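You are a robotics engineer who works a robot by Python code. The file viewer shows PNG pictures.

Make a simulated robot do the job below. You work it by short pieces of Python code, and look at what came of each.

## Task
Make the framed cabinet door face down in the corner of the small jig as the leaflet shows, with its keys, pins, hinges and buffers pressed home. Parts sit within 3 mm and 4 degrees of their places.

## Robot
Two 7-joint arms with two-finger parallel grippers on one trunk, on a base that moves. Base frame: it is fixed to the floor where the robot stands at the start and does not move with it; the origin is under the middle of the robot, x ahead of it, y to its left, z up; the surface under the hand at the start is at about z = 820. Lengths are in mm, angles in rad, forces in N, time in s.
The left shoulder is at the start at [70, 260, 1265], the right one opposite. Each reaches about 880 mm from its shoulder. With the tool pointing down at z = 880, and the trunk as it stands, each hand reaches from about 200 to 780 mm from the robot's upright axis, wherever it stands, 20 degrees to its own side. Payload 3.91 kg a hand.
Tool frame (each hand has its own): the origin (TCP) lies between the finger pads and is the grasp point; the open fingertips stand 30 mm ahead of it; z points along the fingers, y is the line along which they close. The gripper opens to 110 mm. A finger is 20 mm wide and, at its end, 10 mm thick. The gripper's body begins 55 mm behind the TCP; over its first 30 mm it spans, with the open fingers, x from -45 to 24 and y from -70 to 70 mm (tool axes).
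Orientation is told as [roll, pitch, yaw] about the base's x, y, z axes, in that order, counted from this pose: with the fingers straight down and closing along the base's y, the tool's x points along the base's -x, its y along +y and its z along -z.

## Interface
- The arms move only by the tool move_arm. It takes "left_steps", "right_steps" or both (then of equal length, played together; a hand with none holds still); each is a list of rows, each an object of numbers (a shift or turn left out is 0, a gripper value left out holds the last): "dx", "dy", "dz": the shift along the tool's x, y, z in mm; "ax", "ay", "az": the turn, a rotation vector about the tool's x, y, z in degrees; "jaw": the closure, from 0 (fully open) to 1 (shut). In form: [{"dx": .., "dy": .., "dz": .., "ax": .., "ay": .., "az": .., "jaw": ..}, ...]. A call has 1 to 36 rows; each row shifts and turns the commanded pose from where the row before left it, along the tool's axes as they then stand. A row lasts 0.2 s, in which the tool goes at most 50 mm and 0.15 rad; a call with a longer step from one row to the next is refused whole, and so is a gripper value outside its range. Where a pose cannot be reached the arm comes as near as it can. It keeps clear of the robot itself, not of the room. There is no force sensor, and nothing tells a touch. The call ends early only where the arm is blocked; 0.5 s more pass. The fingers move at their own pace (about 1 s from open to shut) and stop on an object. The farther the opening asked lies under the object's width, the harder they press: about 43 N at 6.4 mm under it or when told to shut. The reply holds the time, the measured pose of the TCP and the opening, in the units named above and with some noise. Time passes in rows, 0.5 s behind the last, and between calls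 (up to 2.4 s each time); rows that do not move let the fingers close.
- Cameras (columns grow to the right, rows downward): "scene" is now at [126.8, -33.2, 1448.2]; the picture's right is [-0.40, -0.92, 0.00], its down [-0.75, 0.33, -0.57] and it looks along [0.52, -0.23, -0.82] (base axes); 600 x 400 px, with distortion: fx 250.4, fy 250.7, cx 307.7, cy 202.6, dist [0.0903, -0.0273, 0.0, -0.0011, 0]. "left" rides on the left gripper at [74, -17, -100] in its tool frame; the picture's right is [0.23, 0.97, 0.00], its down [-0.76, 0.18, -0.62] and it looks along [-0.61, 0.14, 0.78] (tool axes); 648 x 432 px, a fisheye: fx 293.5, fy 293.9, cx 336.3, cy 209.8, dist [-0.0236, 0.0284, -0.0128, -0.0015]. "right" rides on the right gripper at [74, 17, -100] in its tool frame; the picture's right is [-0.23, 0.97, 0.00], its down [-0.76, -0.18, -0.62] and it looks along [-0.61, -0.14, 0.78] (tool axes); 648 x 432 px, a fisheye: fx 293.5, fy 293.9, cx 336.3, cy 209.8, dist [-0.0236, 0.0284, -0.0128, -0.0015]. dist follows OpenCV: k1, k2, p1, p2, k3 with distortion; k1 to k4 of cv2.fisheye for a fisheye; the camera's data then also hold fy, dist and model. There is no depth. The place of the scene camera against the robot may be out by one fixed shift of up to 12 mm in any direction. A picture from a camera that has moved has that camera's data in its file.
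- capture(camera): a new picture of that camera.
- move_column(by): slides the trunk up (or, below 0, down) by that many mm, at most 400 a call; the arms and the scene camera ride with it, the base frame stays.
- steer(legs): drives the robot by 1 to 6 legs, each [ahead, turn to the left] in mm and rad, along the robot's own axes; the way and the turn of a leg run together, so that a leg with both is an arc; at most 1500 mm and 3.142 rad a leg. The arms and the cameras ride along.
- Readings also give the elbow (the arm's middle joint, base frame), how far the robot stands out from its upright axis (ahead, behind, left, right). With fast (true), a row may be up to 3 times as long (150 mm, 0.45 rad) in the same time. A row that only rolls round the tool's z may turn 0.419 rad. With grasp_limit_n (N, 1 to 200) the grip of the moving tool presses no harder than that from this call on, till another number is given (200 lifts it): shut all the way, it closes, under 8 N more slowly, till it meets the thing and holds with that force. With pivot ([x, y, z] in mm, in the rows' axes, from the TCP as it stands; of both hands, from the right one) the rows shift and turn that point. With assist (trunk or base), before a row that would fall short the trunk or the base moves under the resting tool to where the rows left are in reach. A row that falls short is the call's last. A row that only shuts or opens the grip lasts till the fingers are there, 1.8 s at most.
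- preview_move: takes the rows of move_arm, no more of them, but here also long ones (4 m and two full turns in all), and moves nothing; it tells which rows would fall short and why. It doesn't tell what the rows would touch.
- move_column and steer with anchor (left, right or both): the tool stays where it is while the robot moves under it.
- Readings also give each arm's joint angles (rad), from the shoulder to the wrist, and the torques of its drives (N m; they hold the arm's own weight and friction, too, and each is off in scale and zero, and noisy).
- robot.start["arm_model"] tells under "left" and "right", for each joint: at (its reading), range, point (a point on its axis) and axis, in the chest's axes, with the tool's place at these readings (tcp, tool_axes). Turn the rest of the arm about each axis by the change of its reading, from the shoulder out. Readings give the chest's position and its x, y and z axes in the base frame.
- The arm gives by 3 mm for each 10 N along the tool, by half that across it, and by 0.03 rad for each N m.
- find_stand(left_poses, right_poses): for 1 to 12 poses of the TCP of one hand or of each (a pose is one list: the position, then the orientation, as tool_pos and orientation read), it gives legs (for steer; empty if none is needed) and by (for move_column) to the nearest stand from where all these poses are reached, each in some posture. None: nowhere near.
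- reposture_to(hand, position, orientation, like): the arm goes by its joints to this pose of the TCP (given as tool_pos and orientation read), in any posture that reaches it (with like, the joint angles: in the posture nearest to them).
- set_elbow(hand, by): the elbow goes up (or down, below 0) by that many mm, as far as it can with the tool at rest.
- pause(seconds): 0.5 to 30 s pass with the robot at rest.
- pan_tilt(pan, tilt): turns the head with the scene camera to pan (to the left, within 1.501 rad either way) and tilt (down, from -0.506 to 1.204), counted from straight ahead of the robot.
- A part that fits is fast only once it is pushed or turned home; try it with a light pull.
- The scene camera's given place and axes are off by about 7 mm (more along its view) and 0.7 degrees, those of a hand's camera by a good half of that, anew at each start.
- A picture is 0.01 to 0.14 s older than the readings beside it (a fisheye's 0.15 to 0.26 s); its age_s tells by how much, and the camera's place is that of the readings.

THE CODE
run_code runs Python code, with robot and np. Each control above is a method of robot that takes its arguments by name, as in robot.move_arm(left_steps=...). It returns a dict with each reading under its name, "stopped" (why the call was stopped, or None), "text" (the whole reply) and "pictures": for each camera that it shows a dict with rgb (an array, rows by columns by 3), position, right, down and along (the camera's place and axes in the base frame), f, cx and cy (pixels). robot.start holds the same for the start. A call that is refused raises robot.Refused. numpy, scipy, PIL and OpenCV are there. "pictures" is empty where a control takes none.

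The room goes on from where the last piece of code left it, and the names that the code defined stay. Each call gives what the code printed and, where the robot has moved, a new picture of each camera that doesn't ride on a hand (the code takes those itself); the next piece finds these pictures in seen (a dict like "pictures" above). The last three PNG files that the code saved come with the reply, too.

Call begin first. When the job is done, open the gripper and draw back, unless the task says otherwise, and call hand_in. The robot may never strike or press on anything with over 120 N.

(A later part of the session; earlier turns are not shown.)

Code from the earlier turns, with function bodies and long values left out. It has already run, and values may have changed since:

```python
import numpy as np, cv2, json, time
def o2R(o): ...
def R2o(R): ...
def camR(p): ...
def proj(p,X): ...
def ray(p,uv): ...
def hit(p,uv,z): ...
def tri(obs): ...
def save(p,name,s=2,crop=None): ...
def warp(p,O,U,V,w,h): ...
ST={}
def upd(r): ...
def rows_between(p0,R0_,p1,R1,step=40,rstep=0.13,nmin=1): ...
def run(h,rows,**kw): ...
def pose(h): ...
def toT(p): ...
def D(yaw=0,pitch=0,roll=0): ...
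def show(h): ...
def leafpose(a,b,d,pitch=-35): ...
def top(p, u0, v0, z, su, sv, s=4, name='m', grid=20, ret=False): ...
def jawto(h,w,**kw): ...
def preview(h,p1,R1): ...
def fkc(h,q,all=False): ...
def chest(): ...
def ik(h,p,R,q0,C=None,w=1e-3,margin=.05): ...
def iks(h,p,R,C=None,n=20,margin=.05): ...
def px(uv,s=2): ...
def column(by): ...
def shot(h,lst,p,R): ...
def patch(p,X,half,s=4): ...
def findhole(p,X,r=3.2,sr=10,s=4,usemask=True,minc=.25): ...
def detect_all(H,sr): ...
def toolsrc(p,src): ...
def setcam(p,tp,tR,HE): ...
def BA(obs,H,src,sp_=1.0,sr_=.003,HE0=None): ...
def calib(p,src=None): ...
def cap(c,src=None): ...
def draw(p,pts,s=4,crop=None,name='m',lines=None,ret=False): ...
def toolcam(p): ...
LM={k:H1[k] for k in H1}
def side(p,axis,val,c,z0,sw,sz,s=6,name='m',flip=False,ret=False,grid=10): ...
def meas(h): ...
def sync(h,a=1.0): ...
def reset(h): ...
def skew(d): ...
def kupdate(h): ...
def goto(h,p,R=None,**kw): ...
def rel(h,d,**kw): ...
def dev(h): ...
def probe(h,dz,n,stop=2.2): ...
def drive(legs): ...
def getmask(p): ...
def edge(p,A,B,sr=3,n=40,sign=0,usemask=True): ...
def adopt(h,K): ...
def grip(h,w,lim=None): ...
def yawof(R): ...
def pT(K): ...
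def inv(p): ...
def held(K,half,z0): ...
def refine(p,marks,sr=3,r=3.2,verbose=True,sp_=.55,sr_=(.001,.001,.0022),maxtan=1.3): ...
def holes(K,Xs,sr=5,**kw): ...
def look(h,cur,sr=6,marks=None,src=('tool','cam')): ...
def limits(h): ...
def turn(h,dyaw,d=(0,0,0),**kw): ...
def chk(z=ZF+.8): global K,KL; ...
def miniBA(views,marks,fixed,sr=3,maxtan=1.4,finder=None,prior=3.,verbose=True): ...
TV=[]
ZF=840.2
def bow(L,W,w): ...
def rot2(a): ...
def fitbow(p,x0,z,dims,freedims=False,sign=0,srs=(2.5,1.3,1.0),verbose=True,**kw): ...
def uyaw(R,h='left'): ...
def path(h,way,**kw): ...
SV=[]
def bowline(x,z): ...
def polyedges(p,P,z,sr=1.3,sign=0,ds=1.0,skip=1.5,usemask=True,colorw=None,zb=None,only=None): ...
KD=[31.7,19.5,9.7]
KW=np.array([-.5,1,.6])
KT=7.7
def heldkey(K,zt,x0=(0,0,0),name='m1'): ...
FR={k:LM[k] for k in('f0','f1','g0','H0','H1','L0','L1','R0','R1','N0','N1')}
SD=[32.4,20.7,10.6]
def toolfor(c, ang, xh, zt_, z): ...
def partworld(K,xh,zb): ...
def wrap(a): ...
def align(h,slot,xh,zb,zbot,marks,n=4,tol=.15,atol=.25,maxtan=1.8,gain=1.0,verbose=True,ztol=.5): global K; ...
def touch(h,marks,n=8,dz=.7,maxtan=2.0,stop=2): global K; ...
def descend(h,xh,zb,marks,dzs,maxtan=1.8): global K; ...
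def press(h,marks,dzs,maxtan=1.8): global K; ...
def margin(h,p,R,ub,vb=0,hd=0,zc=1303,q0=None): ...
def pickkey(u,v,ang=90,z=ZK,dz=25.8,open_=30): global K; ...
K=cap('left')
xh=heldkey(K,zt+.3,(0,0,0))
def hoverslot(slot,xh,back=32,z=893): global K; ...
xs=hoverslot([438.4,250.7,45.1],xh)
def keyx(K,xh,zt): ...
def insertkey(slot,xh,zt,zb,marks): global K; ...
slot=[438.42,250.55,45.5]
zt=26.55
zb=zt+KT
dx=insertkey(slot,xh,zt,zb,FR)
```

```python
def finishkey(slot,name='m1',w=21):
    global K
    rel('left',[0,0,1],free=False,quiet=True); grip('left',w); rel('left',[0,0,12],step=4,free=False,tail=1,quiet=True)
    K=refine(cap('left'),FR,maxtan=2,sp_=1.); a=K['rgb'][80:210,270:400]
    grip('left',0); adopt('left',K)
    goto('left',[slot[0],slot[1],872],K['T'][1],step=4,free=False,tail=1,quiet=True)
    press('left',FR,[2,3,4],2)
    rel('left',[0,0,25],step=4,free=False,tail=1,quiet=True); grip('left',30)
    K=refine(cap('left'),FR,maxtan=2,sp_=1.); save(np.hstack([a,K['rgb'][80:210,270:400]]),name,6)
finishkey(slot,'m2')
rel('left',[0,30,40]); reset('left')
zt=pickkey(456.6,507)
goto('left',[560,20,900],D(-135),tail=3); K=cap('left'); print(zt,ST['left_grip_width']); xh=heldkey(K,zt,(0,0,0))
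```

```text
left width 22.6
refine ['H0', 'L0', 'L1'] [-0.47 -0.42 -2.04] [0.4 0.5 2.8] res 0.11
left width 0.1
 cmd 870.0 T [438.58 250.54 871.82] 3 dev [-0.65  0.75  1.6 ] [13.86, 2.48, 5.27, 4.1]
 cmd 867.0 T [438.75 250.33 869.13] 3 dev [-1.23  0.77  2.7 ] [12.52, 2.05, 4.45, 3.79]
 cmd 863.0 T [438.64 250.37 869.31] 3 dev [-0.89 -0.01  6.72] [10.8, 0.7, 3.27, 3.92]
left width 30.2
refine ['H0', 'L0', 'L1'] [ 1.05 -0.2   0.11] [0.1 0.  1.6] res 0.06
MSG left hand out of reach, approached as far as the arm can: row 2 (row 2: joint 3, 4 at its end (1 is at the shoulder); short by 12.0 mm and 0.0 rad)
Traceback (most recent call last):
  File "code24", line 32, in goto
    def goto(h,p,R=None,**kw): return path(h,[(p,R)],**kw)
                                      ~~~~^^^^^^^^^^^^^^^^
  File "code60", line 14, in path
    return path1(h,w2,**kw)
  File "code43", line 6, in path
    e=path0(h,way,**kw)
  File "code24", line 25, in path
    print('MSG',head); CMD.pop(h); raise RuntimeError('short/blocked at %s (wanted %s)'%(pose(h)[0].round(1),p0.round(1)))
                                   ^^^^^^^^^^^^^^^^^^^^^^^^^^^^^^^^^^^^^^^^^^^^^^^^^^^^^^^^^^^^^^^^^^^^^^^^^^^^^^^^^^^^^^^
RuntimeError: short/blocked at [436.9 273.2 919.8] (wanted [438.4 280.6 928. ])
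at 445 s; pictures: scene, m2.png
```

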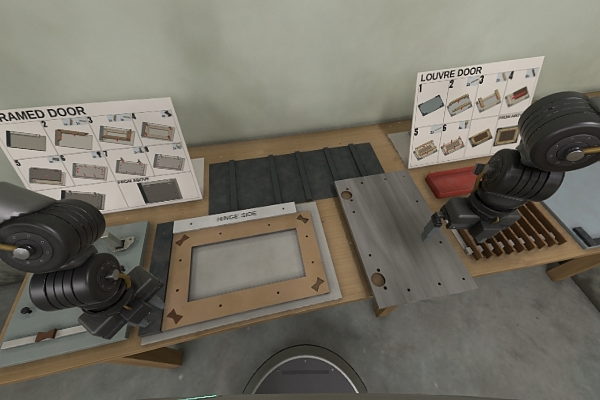

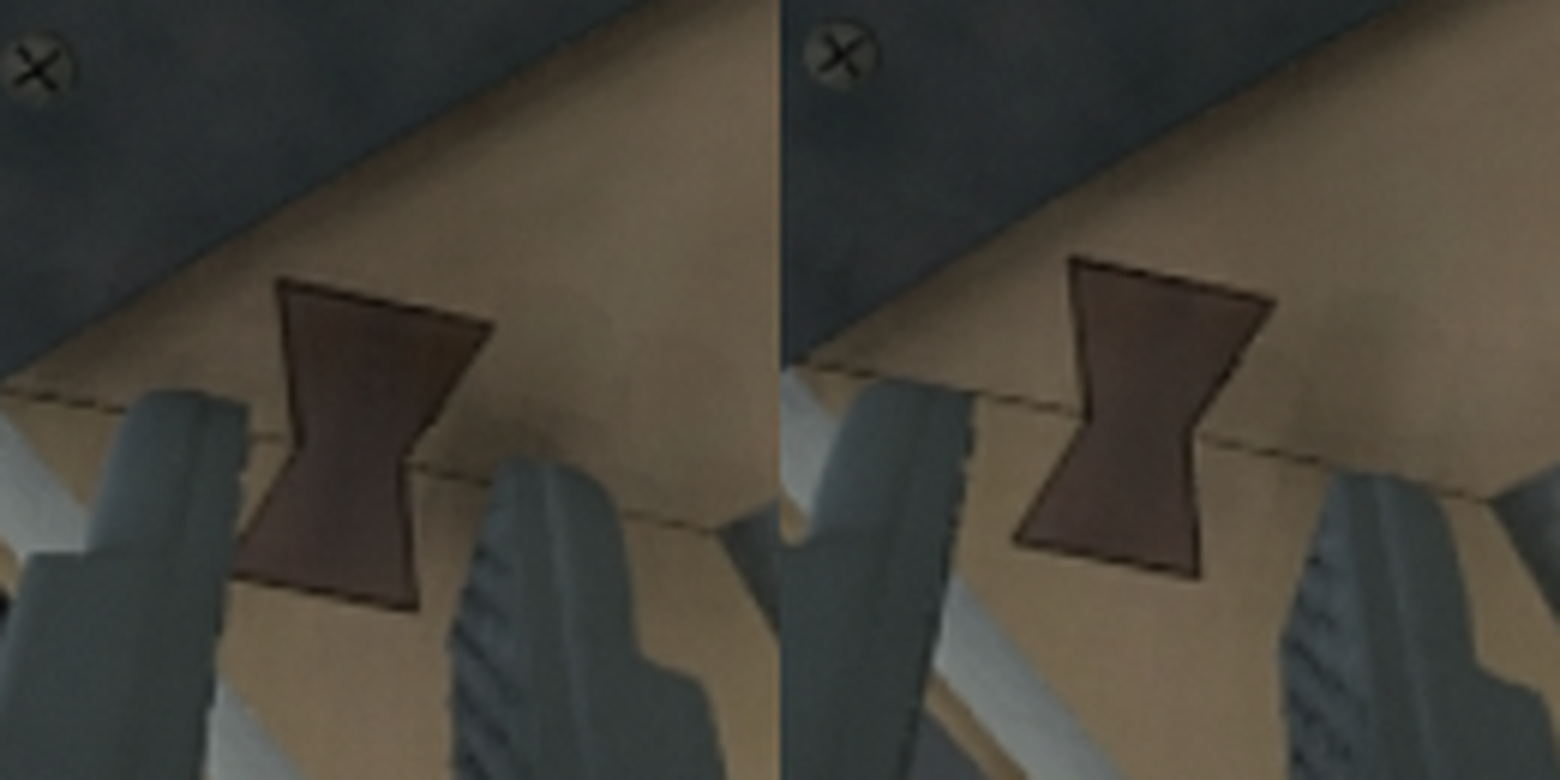

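```python
column(25)
goto('left',[500,380,935],D(-100))
zt=pickkey(456.6,507)
goto('left',[560,200,920],D(-135))
goto('left',[625,-30,885],D(-160)); goto('left',[625,-30,877],D(-160),step=4,tail=2,free=False,quiet=True)
zc=touch('left',FR,12); zb=zc-ZF; print(zt,zb); zt=zb-KT
rel('left',[0,0,15],step=4,free=False,quiet=True)
goto('left',[560,30,895],D(-135),tail=3); K=cap('left'); print(ST['left_grip_width']); xh=heldkey(K,zt,(0,0,0))
```

```text
chest [ 108.5    0.1 1336.1]
bow [456.35 506.56  89.91  31.62  19.42   9.62] med 0.08 n [14 14 17 14 13 17]
bow [455.49 505.97  89.93  31.87  19.67   9.87] med 0.1 n [14 14 17 14 14 17]
  err [-0.96 -1.31 -3.8 ] -0.04
bow [456.03 506.37  89.89  31.77  19.57   9.77] med 0.08 n [14 14 17 14 14 17]
  err [-0.34  0.48 -0.4 ] -0.09
left width 15.7
877.0 [626.34 -29.63 876.26] 2 [22.92, -0.33, 7.07, 0.63] 15.1
876.3 [625.69 -28.43 876.07] 2 [22.65, -1.03, 6.94, 0.71] 15.1
875.6 [625.98 -28.83 874.67] 2 [24.11, -0.64, 6.89, 0.91] 15.1
874.9 [626.   -28.89 874.72] 2 [22.57, -0.23, 7.22, 1.13] 15.1
874.2 [626.18 -28.97 873.63] 2 [22.59, -0.62, 6.71, 0.88] 15.1
873.5 [626.16 -29.19 873.55] 2 [22.44, -0.57, 6.81, 0.06] 15.1
872.8 [626.21 -29.23 873.49] 2 [21.41, -0.91, 5.54, 0.32] 15.1
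26.371008254346748 33.29491029660653
15.1
bow [ 0.03  0.12 -0.1  31.53 19.33  9.53] med 0.08 n [14 13 17 14 14 17]
at 468 s; pictures: scene, m1.png
```

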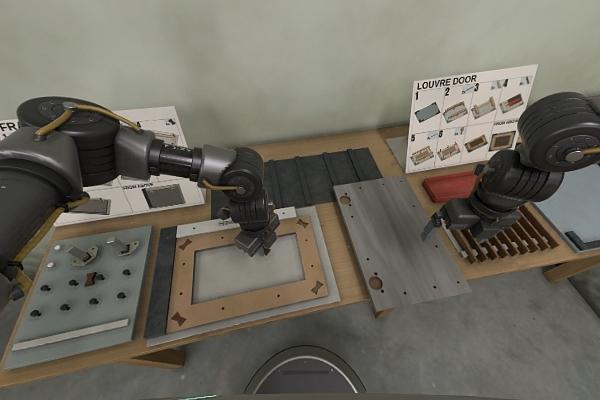

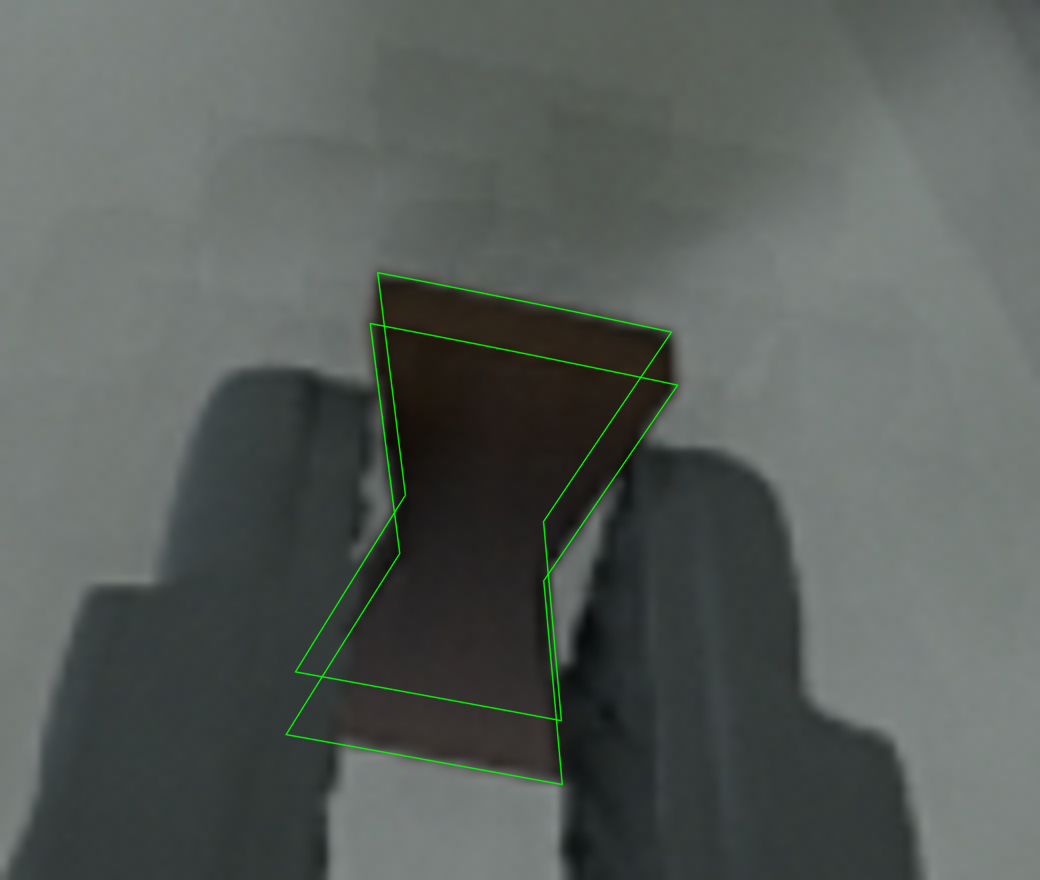

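```python
xs=hoverslot([638.9,-93.6,45.1],xh); draw(K,[],7,(270,20,430,180),'m1',[bowline(xs,ZF)])
slot=[xs[0],xs[1],(xs[2]+45.1)/2]
dx=insertkey(slot,xh,zt,zb,FR)
if abs(dx)<.4: c=descend('left',xh,zb,FR,[1.3,1,1,1],2)
save(K,'m2',8,(270,100,400,210))
```

```text
refine ['R0', 'R1', 'N1'] [1.01 2.12 0.28] [-0.   0.1 -0.1] res 0.12
T [ 616.68 -113.09  893.54] [  -0.08   -0.04 -135.17]
bow [639.18 -93.42  45.82  32.32  20.62  10.52] med 0.09 n [14 14 18 14 14 18]
 marks 3 part [640.47 -92.98 856.82] 45.42 err [ -1.29  -0.44 -10.62] 0.04
 marks 3 part [637.88 -94.88 845.45] 45.4 err [1.31 1.47 0.75] 0.06
 marks 3 part [637.88 -94.88 845.46] 45.4 err [ 1.31  1.47 -3.96] 0.06
 marks 3 part [639.82 -93.34 841.68] 45.38 err [-0.64 -0.08 -0.18] 0.08
 marks 3 part [638.89 -93.67 841.45] 45.4 err [0.29 0.25 0.05] 0.06
 marks 3 part [638.85 -93.63 841.41] 45.41 err [0.33 0.22 0.09] 0.05
 marks 3 part [638.86 -93.67 841.43] 45.4 err [0.32 0.25 0.07] 0.06
 marks 3 part [638.87 -93.67 841.42] 45.4 err [0.32 0.25 0.08] 0.05
key shift 0.2 15.1
 down 1.3 part [639.27 -94.01 839.88] 45.4 dev [ 0.   -2.24 -2.49] [23.15, -1.93, 6.43, 0.74] 15.1
 down 1 part [639.12 -93.94 839.68] 45.41 dev [-0.09 -2.14 -1.74] [22.57, -2.5, 6.3, 0.03] 15.1
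 down 1 part [639.04 -93.73 839.45] 45.42 dev [-0.2  -1.97 -1.04] [21.55, -2.33, 5.95, 0.47] 15.1
 down 1 part [639.02 -93.77 837.09] 45.45 dev [-0.06 -2.25 -0.82] [23.5, -1.65, 6.57, 0.39] 15.1
at 478 s; pictures: scene, m1.png, m2.png
```

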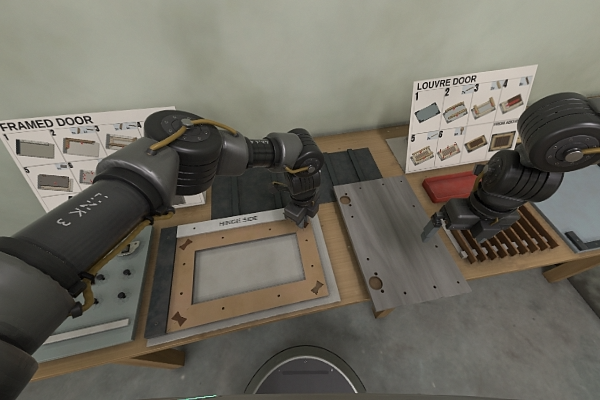

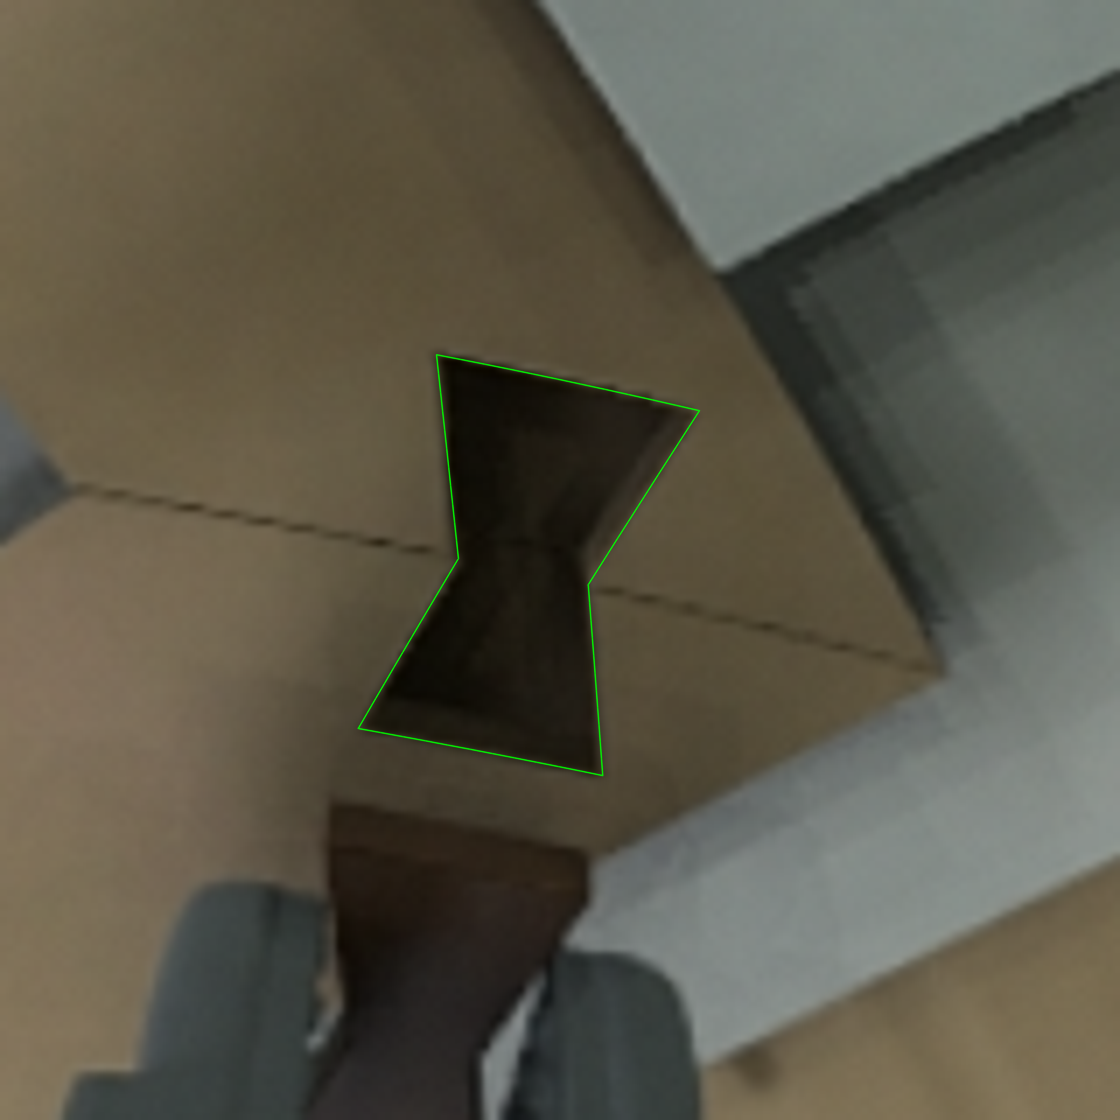

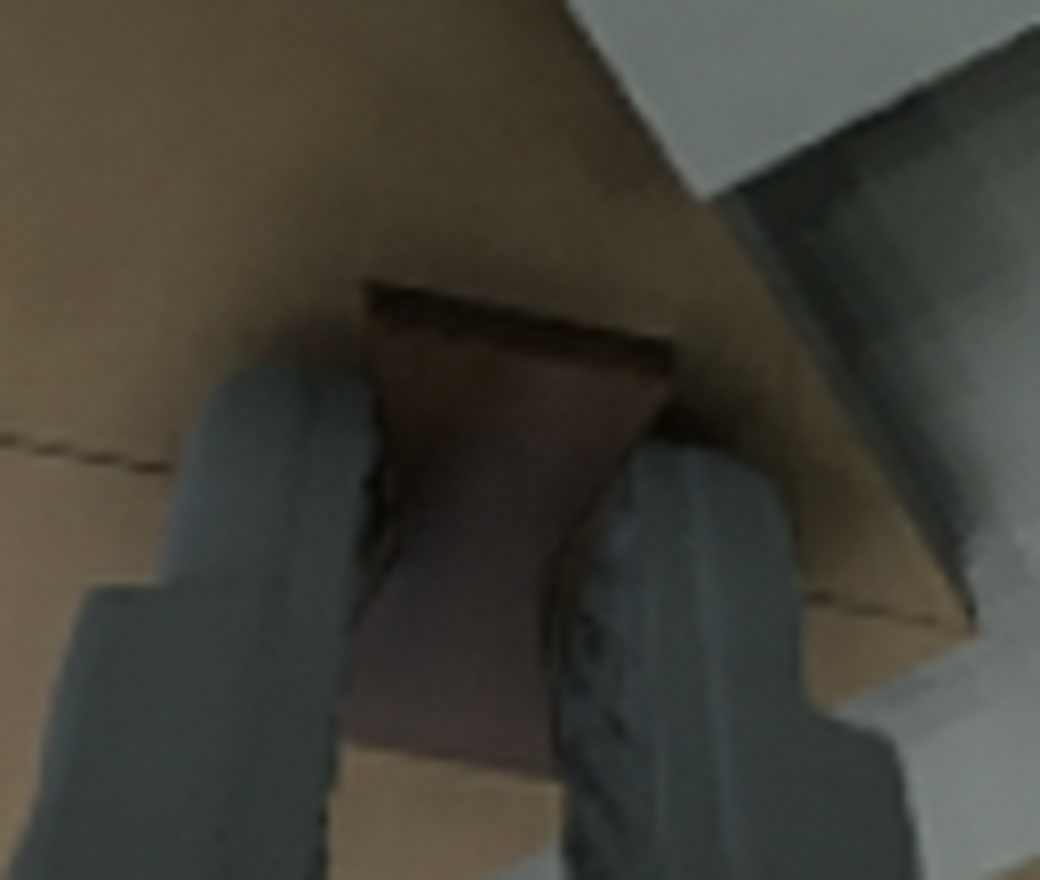

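```python
finishkey(slot,'m2')
goto('left',[600,0,930],D(-135))
print('ridge end'); 
side(SV[0],'v',590.5,458,842,50,24,16,'m1',grid=5)
for z in(843,845):
    for p in (TV[1],TV[2],TV[3]): 
        c=hit(p,proj(TV[2],np.array([585.5,476.3,845.])),z) if p is TV[2] else np.array([586,476.])
        fitbow(p,[c[0],c[1],4],z,KD,False,1,zb=z-KT,colorw=KW,srs=(3,1.5,1))
```

```text
left width 21.5
refine ['f1', 'N1'] [ 1.01 -0.4   0.  ] [-0. -0.  0.] res 0.01
left width 0.2
 cmd 870.0 T [638.44 -93.42 870.06] 3 dev [-0.49 -0.59 -0.48] [23.18, -2.81, 6.11, 0.24]
 cmd 867.0 T [638.67 -93.53 870.07] 3 dev [-0.56 -0.57  2.45] [20.18, -2.45, 5.53, 0.28]
 cmd 863.0 T [638.56 -93.45 870.05] 3 dev [-0.64 -0.8   6.19] [15.34, -3.12, 4.24, 0.71]
left width 30.0
refine ['f1', 'N1'] [-0.75  0.73 -0.06] [0.  0.  0.4] res 0.01
ridge end
bow [585.82 475.18   3.6   31.9   19.7    9.9 ] med 0.12 n [14 14 17 14 14 17]
bow [584.19 476.3    3.77  31.97  19.77   9.97] med 0.13 n [14 14 17 14 14 17]
bow [586.68 475.41   3.67  32.19  19.99  10.19] med 0.08 n [14 14 17 14 14 17]
bow [586.64 475.24   3.63  31.78  19.58   9.78] med 0.13 n [14 14 17 14 14 17]
bow [585.4  476.42   3.77  31.8   19.6    9.8 ] med 0.11 n [14 14 17 14 14 17]
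bow [586.36 475.59   3.66  32.01  19.81  10.01] med 0.08 n [14 14 17 14 14 17]
at 489 s; pictures: scene, m2.png, m1.png
```

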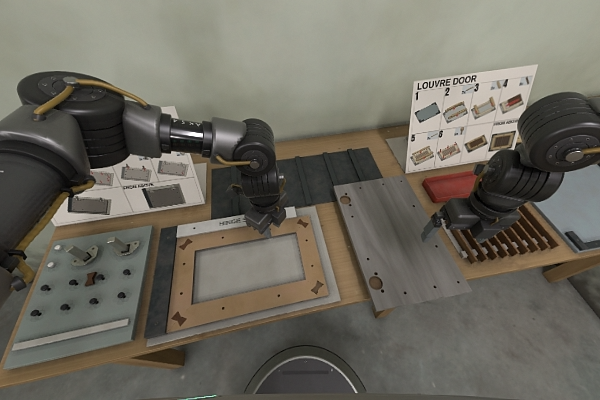

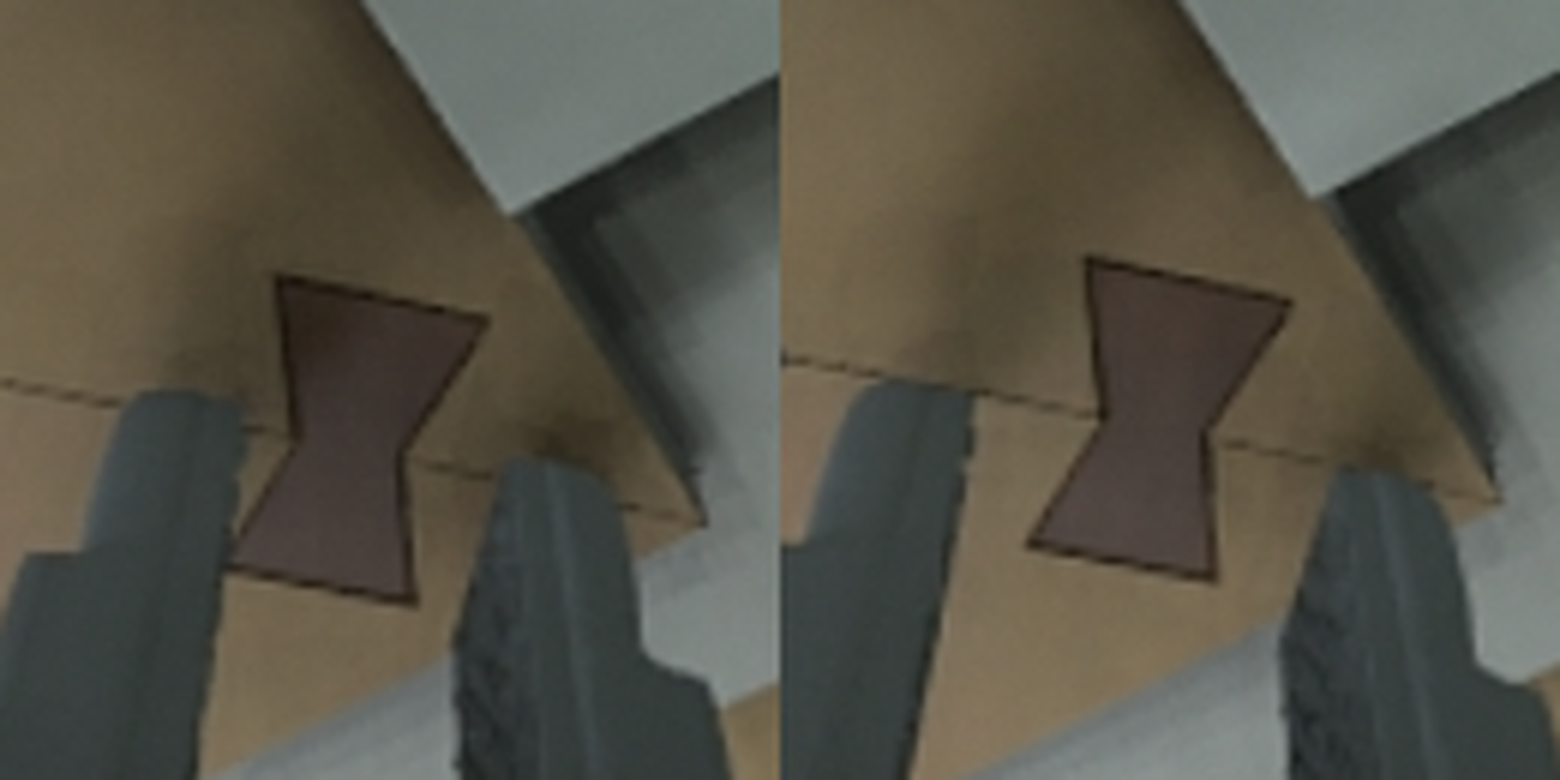

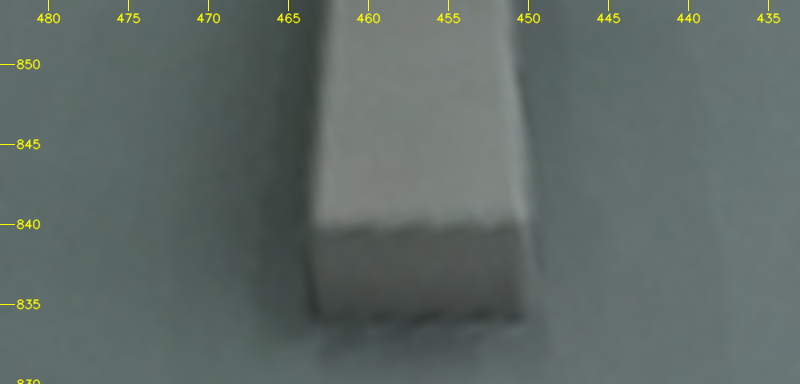

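```python
a=side(SV[2],'v',497,645,875,110,100,6,None,ret=True); b=side(SV[1],'v',497,645,875,110,100,6,None,ret=True)
save(np.hstack([a,b]),'m1',1)
goto('left',[560,300,960],D(-100)); goto('left',[586,475.6,960],D(-86.3),jaw=42,tail=2)
K=cap('left'); x=fitbow(K,[586,475.6,3.7],844,KD,False,1,zb=844-KT,colorw=KW,srs=(3,1.5,1)); save(K,'l')
```

```text
bow [584.95 474.72   3.78  31.74  19.54   9.74] med 0.09 n [14 14 17 14 14 17]
at 493 s; pictures: scene, m1.png, l.png
```

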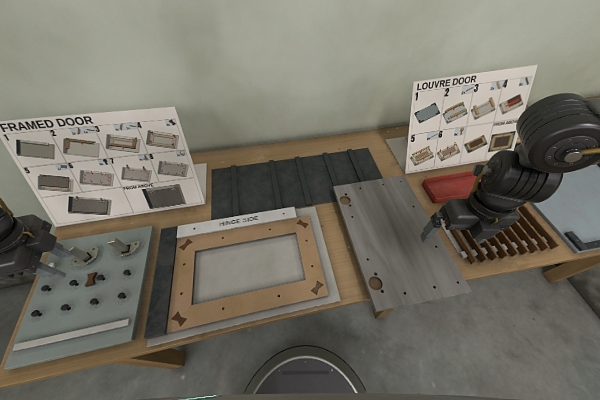

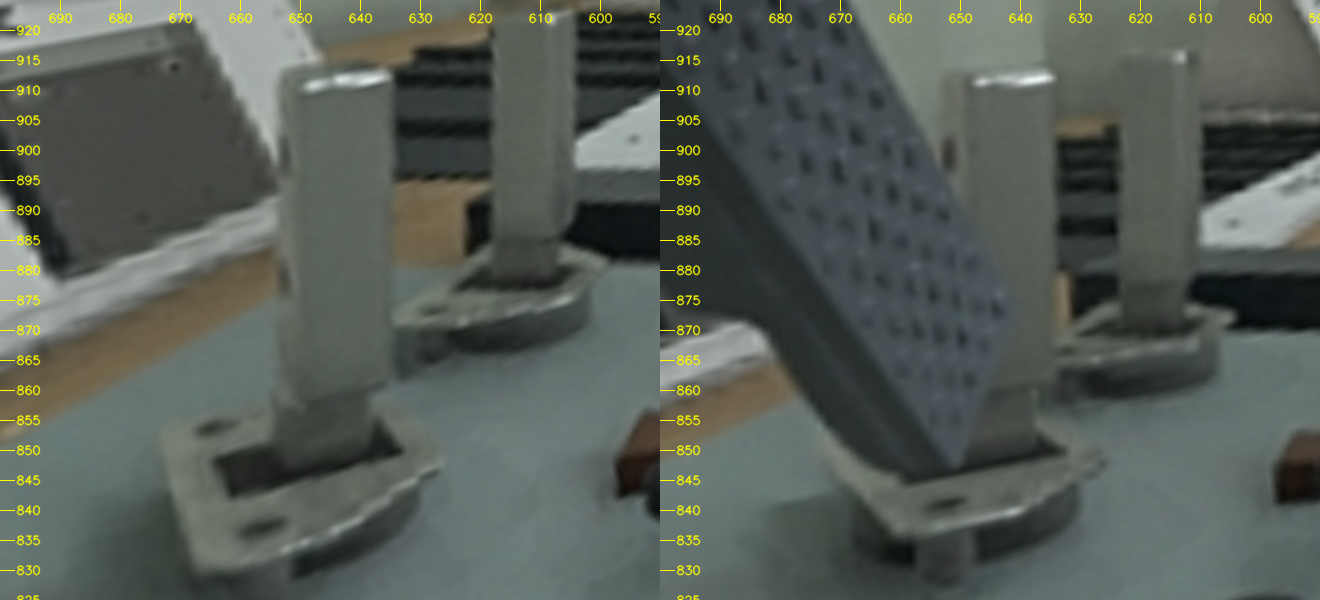

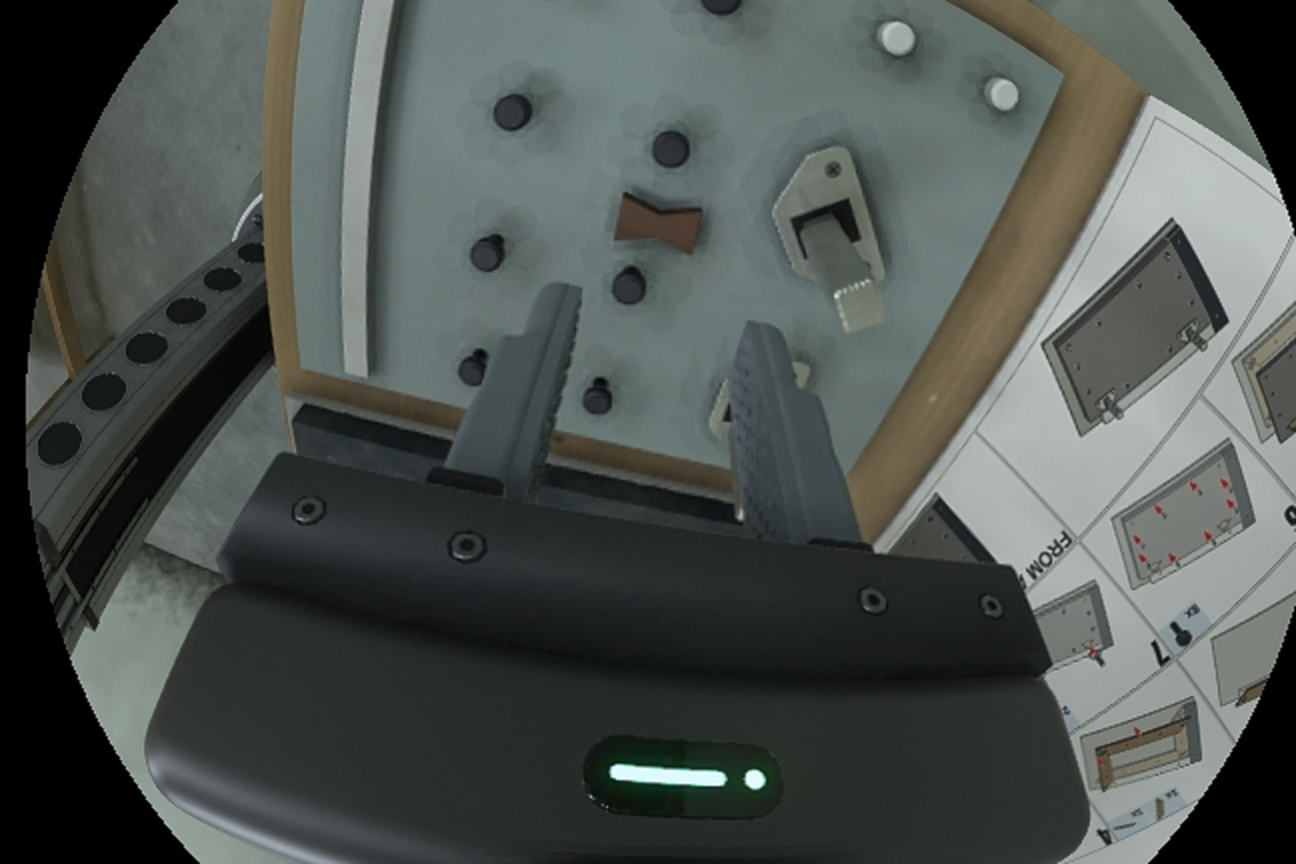

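```python
z=844.; adopt('left',K)
goto('left',[x[0],x[1],z+32],D(x[2]-90),step=15,free=False,tail=2,quiet=True)
for i in range(3):
    K=cap('left'); x=fitbow(K,x[:3],z,KD,False,1,zb=z-KT,colorw=KW,srs=(2,1.3,1),usemask=False); tp,tR=K['T']
    e=np.array([x[0],x[1],z+26])-tp; ea=wrap(x[2]-90-yawof(tR)); print('  err',e.round(2),round(ea,2))
    if i>0 and np.abs(e).max()<.6: break
    turn('left',ea*(abs(ea)>.3),e,step=3,tail=2)
grip('left',0,20)
rel('left',[0,0,90],step=15,free=False,quiet=True)
goto('left',[540,300,960],D(-100)); goto('left',[520,50,910],D(-135))
goto('left',[438,-30,885],D(-135)); goto('left',[438,-30,877],D(-135),step=4,tail=2,free=False,quiet=True)
zc=touch('left',FR,12); zb=zc-ZF; print(zb); zt=zb-KT
rel('left',[0,0,15],step=4,free=False,quiet=True)
goto('left',[560,30,895],D(-135),tail=3); K=cap('left'); print(ST['left_grip_width']); xh=heldkey(K,zt,(0,0,90))
```

```text
bow [585.62 476.12   4.1   31.6   19.4    9.6 ] med 0.08 n [14 14 17 14 14 17]
  err [ 0.73  2.56 -6.2 ] 0.24
bow [585.89 476.31   4.07  31.52  19.32   9.52] med 0.08 n [14 14 17 14 14 17]
  err [-1.13 -0.28 -0.49] 0.23
bow [585.48 475.57   4.09  31.49  19.29   9.49] med 0.08 n [14 14 17 14 14 17]
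  err [ 0.33 -0.12 -0.87] 0.25
left width 31.2
877.0 [438.05 -31.84 877.18] 3 [17.68, -2.46, 6.89, 2.86] 31.2
876.3 [438.53 -31.06 876.35] 3 [17.56, -1.87, 6.95, 2.73] 31.2
875.6 [438.65 -31.23 876.24] 3 [18.57, -2.01, 7.32, 2.88] 31.2
874.9 [438.85 -30.43 874.99] 3 [18.34, -1.15, 7.49, 2.77] 31.2
874.2 [439.07 -30.54 874.97] 3 [17.43, -1.84, 6.9, 2.79] 31.2
873.5 [439.07 -30.88 873.6 ] 3 [18.8, -1.88, 6.67, 2.43] 31.2
872.8 [438.14 -30.8  872.49] 3 [18.45, -1.86, 7.05, 2.21] 31.2
872.1 [439.04 -31.21 872.57] 3 [18.92, -1.47, 6.77, 2.69] 31.2
871.4 [439.29 -31.01 872.45] 3 [18.45, -0.73, 6.29, 3.07] 31.2
32.254708349914836
31.2
bow [-0.54  0.07 90.26 31.46 19.26  9.46] med 0.06 n [14 14 17 14 14 16]
at 515 s; pictures: scene, m1.png
```

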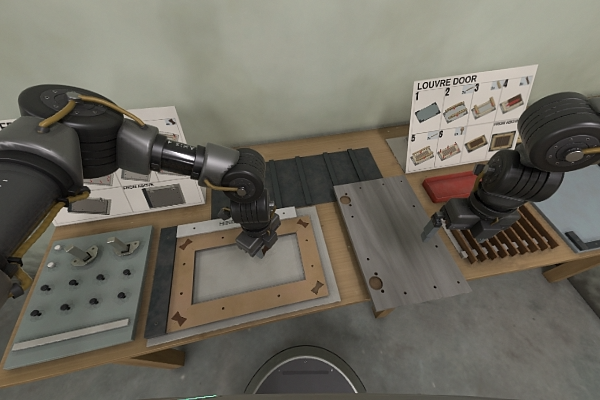

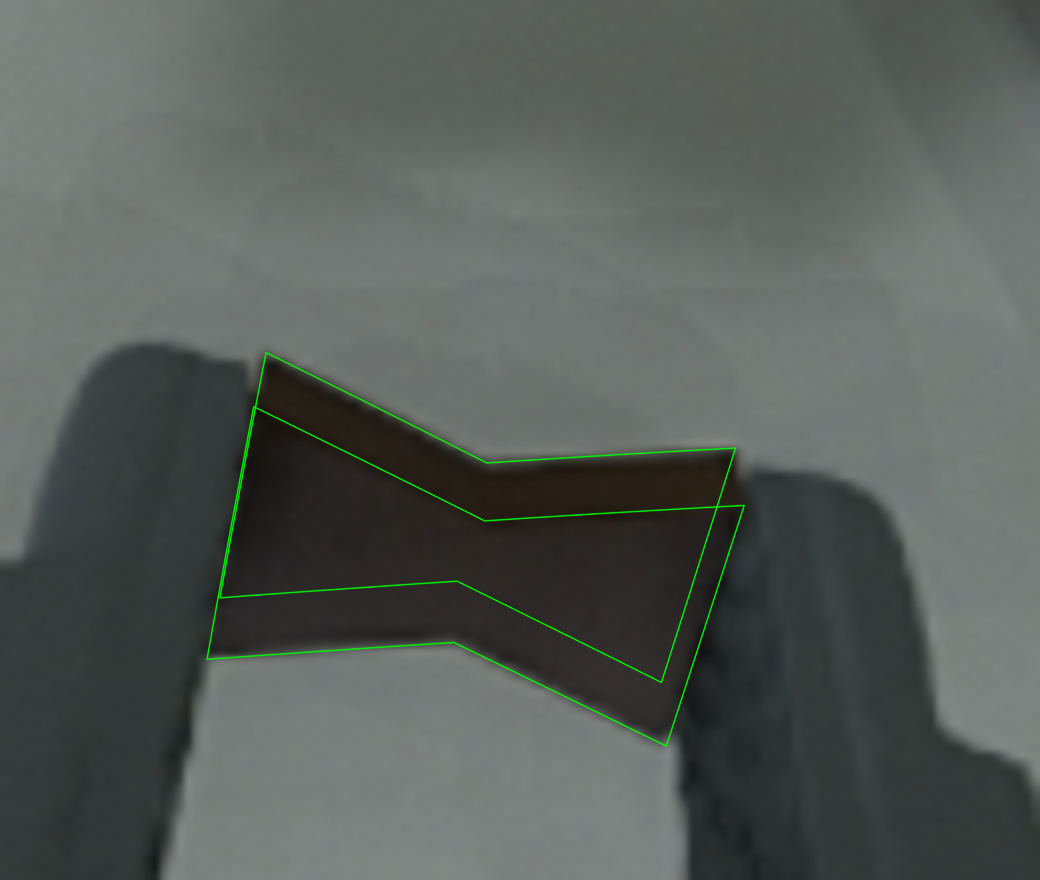

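```python
slot=[438.8,-94,-44.9]
p,R=toolfor(np.array(slot[:2])-[16,16],slot[2],xh,26,890); goto('left',p,R,tail=2,quiet=True)
K=refine(cap('left'),FR,maxtan=1.9,sp_=1.,sr=4); pT(K); xs=fitbow(K,slot,ZF,SD,False,1,srs=(1.8,1,.8)); adopt('left',K)
draw(K,[],7,(270,20,430,180),'m1',[bowline(xs,ZF)])
slot=[xs[0],xs[1],(xs[2]-44.9)/2]
p,R=toolfor(slot,slot[2],xh,26,886); goto('left',p,R,free=False,quiet=True,tail=1)
align('left',slot,xh,zb,ZF+6,FR,n=1,maxtan=2)
align('left',slot,xh,zb,ZF+1.3,FR,n=5,tol=.25,atol=.4,gain=.8,maxtan=2)
c=descend('left',xh,zb,FR,[1.3,1,1,.7],2)
save(K,'m2',8,(270,100,400,210))
```

```text
refine ['R0', 'R1'] [-0.67 -0.13 -0.08] [-0.   0.1  1. ] res 0.03
T [ 422.39 -110.6   890.85] [  -0.07    0.03 -134.67]
bow [438.87 -94.11 -46.11  32.37  20.67  10.57] med 0.1 n [14 14 18 14 14 18]
 marks 3 part [440.55 -91.12 853.34] -45.45 err [-1.67 -2.99 -7.14] -0.06
 marks 2 part [437.58 -96.35 846.12] -45.44 err [1.3  2.24 0.08] -0.06
 marks 2 part [437.58 -96.36 846.12] -45.44 err [ 1.3   2.25 -4.62] -0.06
 marks 3 part [439.66 -94.   843.1 ] -45.43 err [-0.78 -0.1  -1.6 ] -0.07
 marks 2 part [438.45 -93.93 840.97] -45.39 err [ 0.42 -0.18  0.53] -0.12
 marks 2 part [438.51 -94.1  840.86] -45.41 err [ 0.36 -0.01  0.64] -0.1
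 marks 2 part [439.52 -94.51 841.8 ] -45.41 err [-0.65  0.4  -0.3 ] -0.09
 marks 2 part [439.57 -94.41 841.82] -45.42 err [-0.7   0.3  -0.32] -0.08
 down 1.3 part [438.71 -94.48 840.65] -45.38 dev [ 1.03 -0.41 -0.42] [18.17, -2.62, 7.04, 2.61] 31.2
 down 1 part [438.89 -93.88 839.71] -45.45 dev [1.28 0.76 0.07] [18.69, -2.17, 6.74, 2.52] 31.2
 down 1 part [438.74 -94.07 839.55] -45.4 dev [1.16 0.53 0.75] [18.57, -2.42, 6.56, 1.56] 31.2
 down 0.7 part [438.65 -94.05 837.93] -45.3 dev [ 0.24  0.62 -0.62] [18.17, -2.5, 7.48, 2.08] 31.2
at 526 s; pictures: scene, m1.png, m2.png
```

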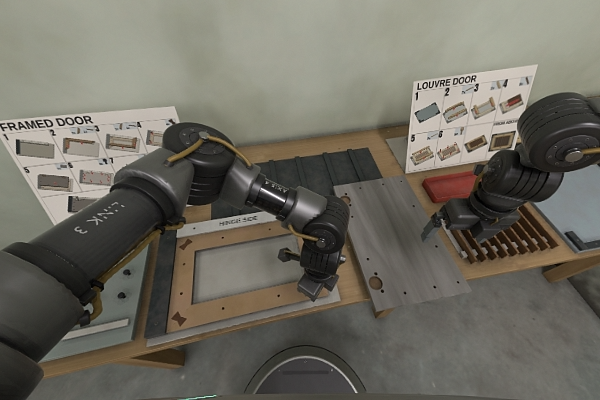

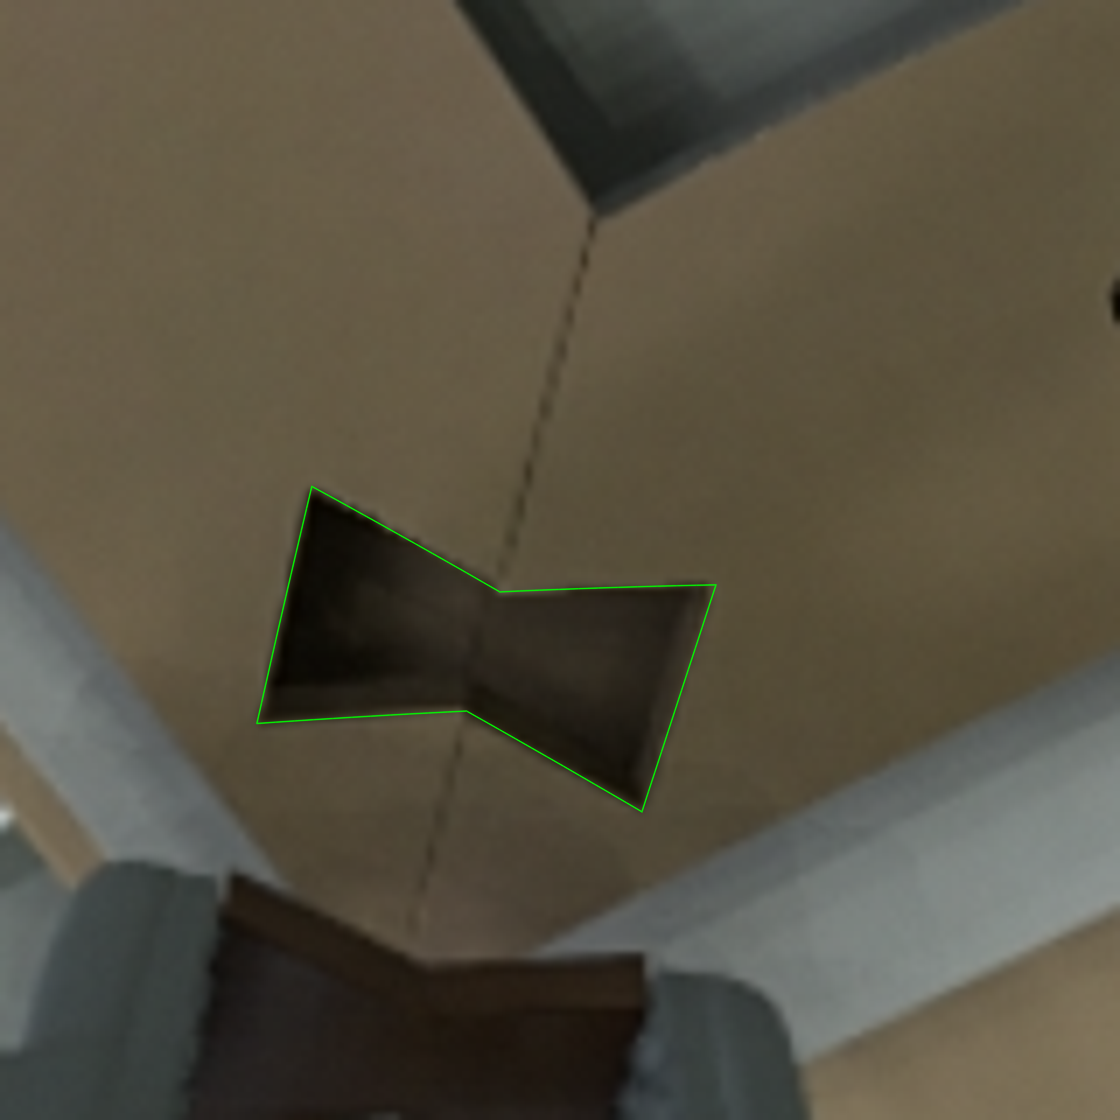

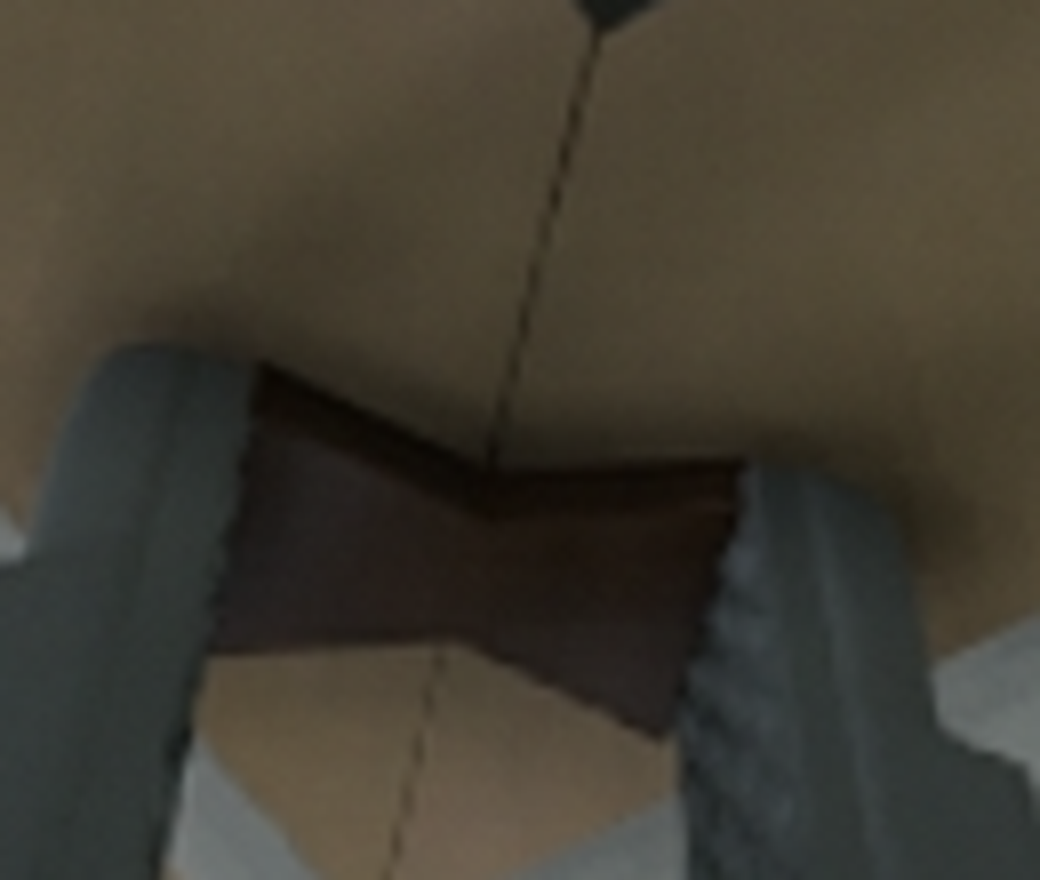

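```python
rel('left',[0,0,-.6],free=False,quiet=True)
finishkey(slot,'m2',w=38)
```

```text
left width 38.1
refine ['R0', 'R1'] [ 0.71  0.45 -3.09] [0.  0.5 3.7] res 0.09
left width 0.1
 cmd 870.0 T [439.38 -93.72 873.31] 2 dev [ 0.52 -0.63  3.12] [18.09, -3.07, 7.16, 1.98]
 cmd 867.0 T [439.68 -94.3  871.33] 2 dev [ 0.58 -0.65  3.04] [18.94, -3.39, 7.64, 1.68]
 cmd 863.0 T [439.71 -94.46 869.7 ] 2 dev [ 0.8  -0.82  6.65] [15.28, -2.79, 5.02, 2.11]
left width 29.9
refine ['R0', 'R1'] [0.1  0.69 0.88] [ 0.  -0.1  1.1] res 0.04
at 536 s; pictures: scene, m2.png
```

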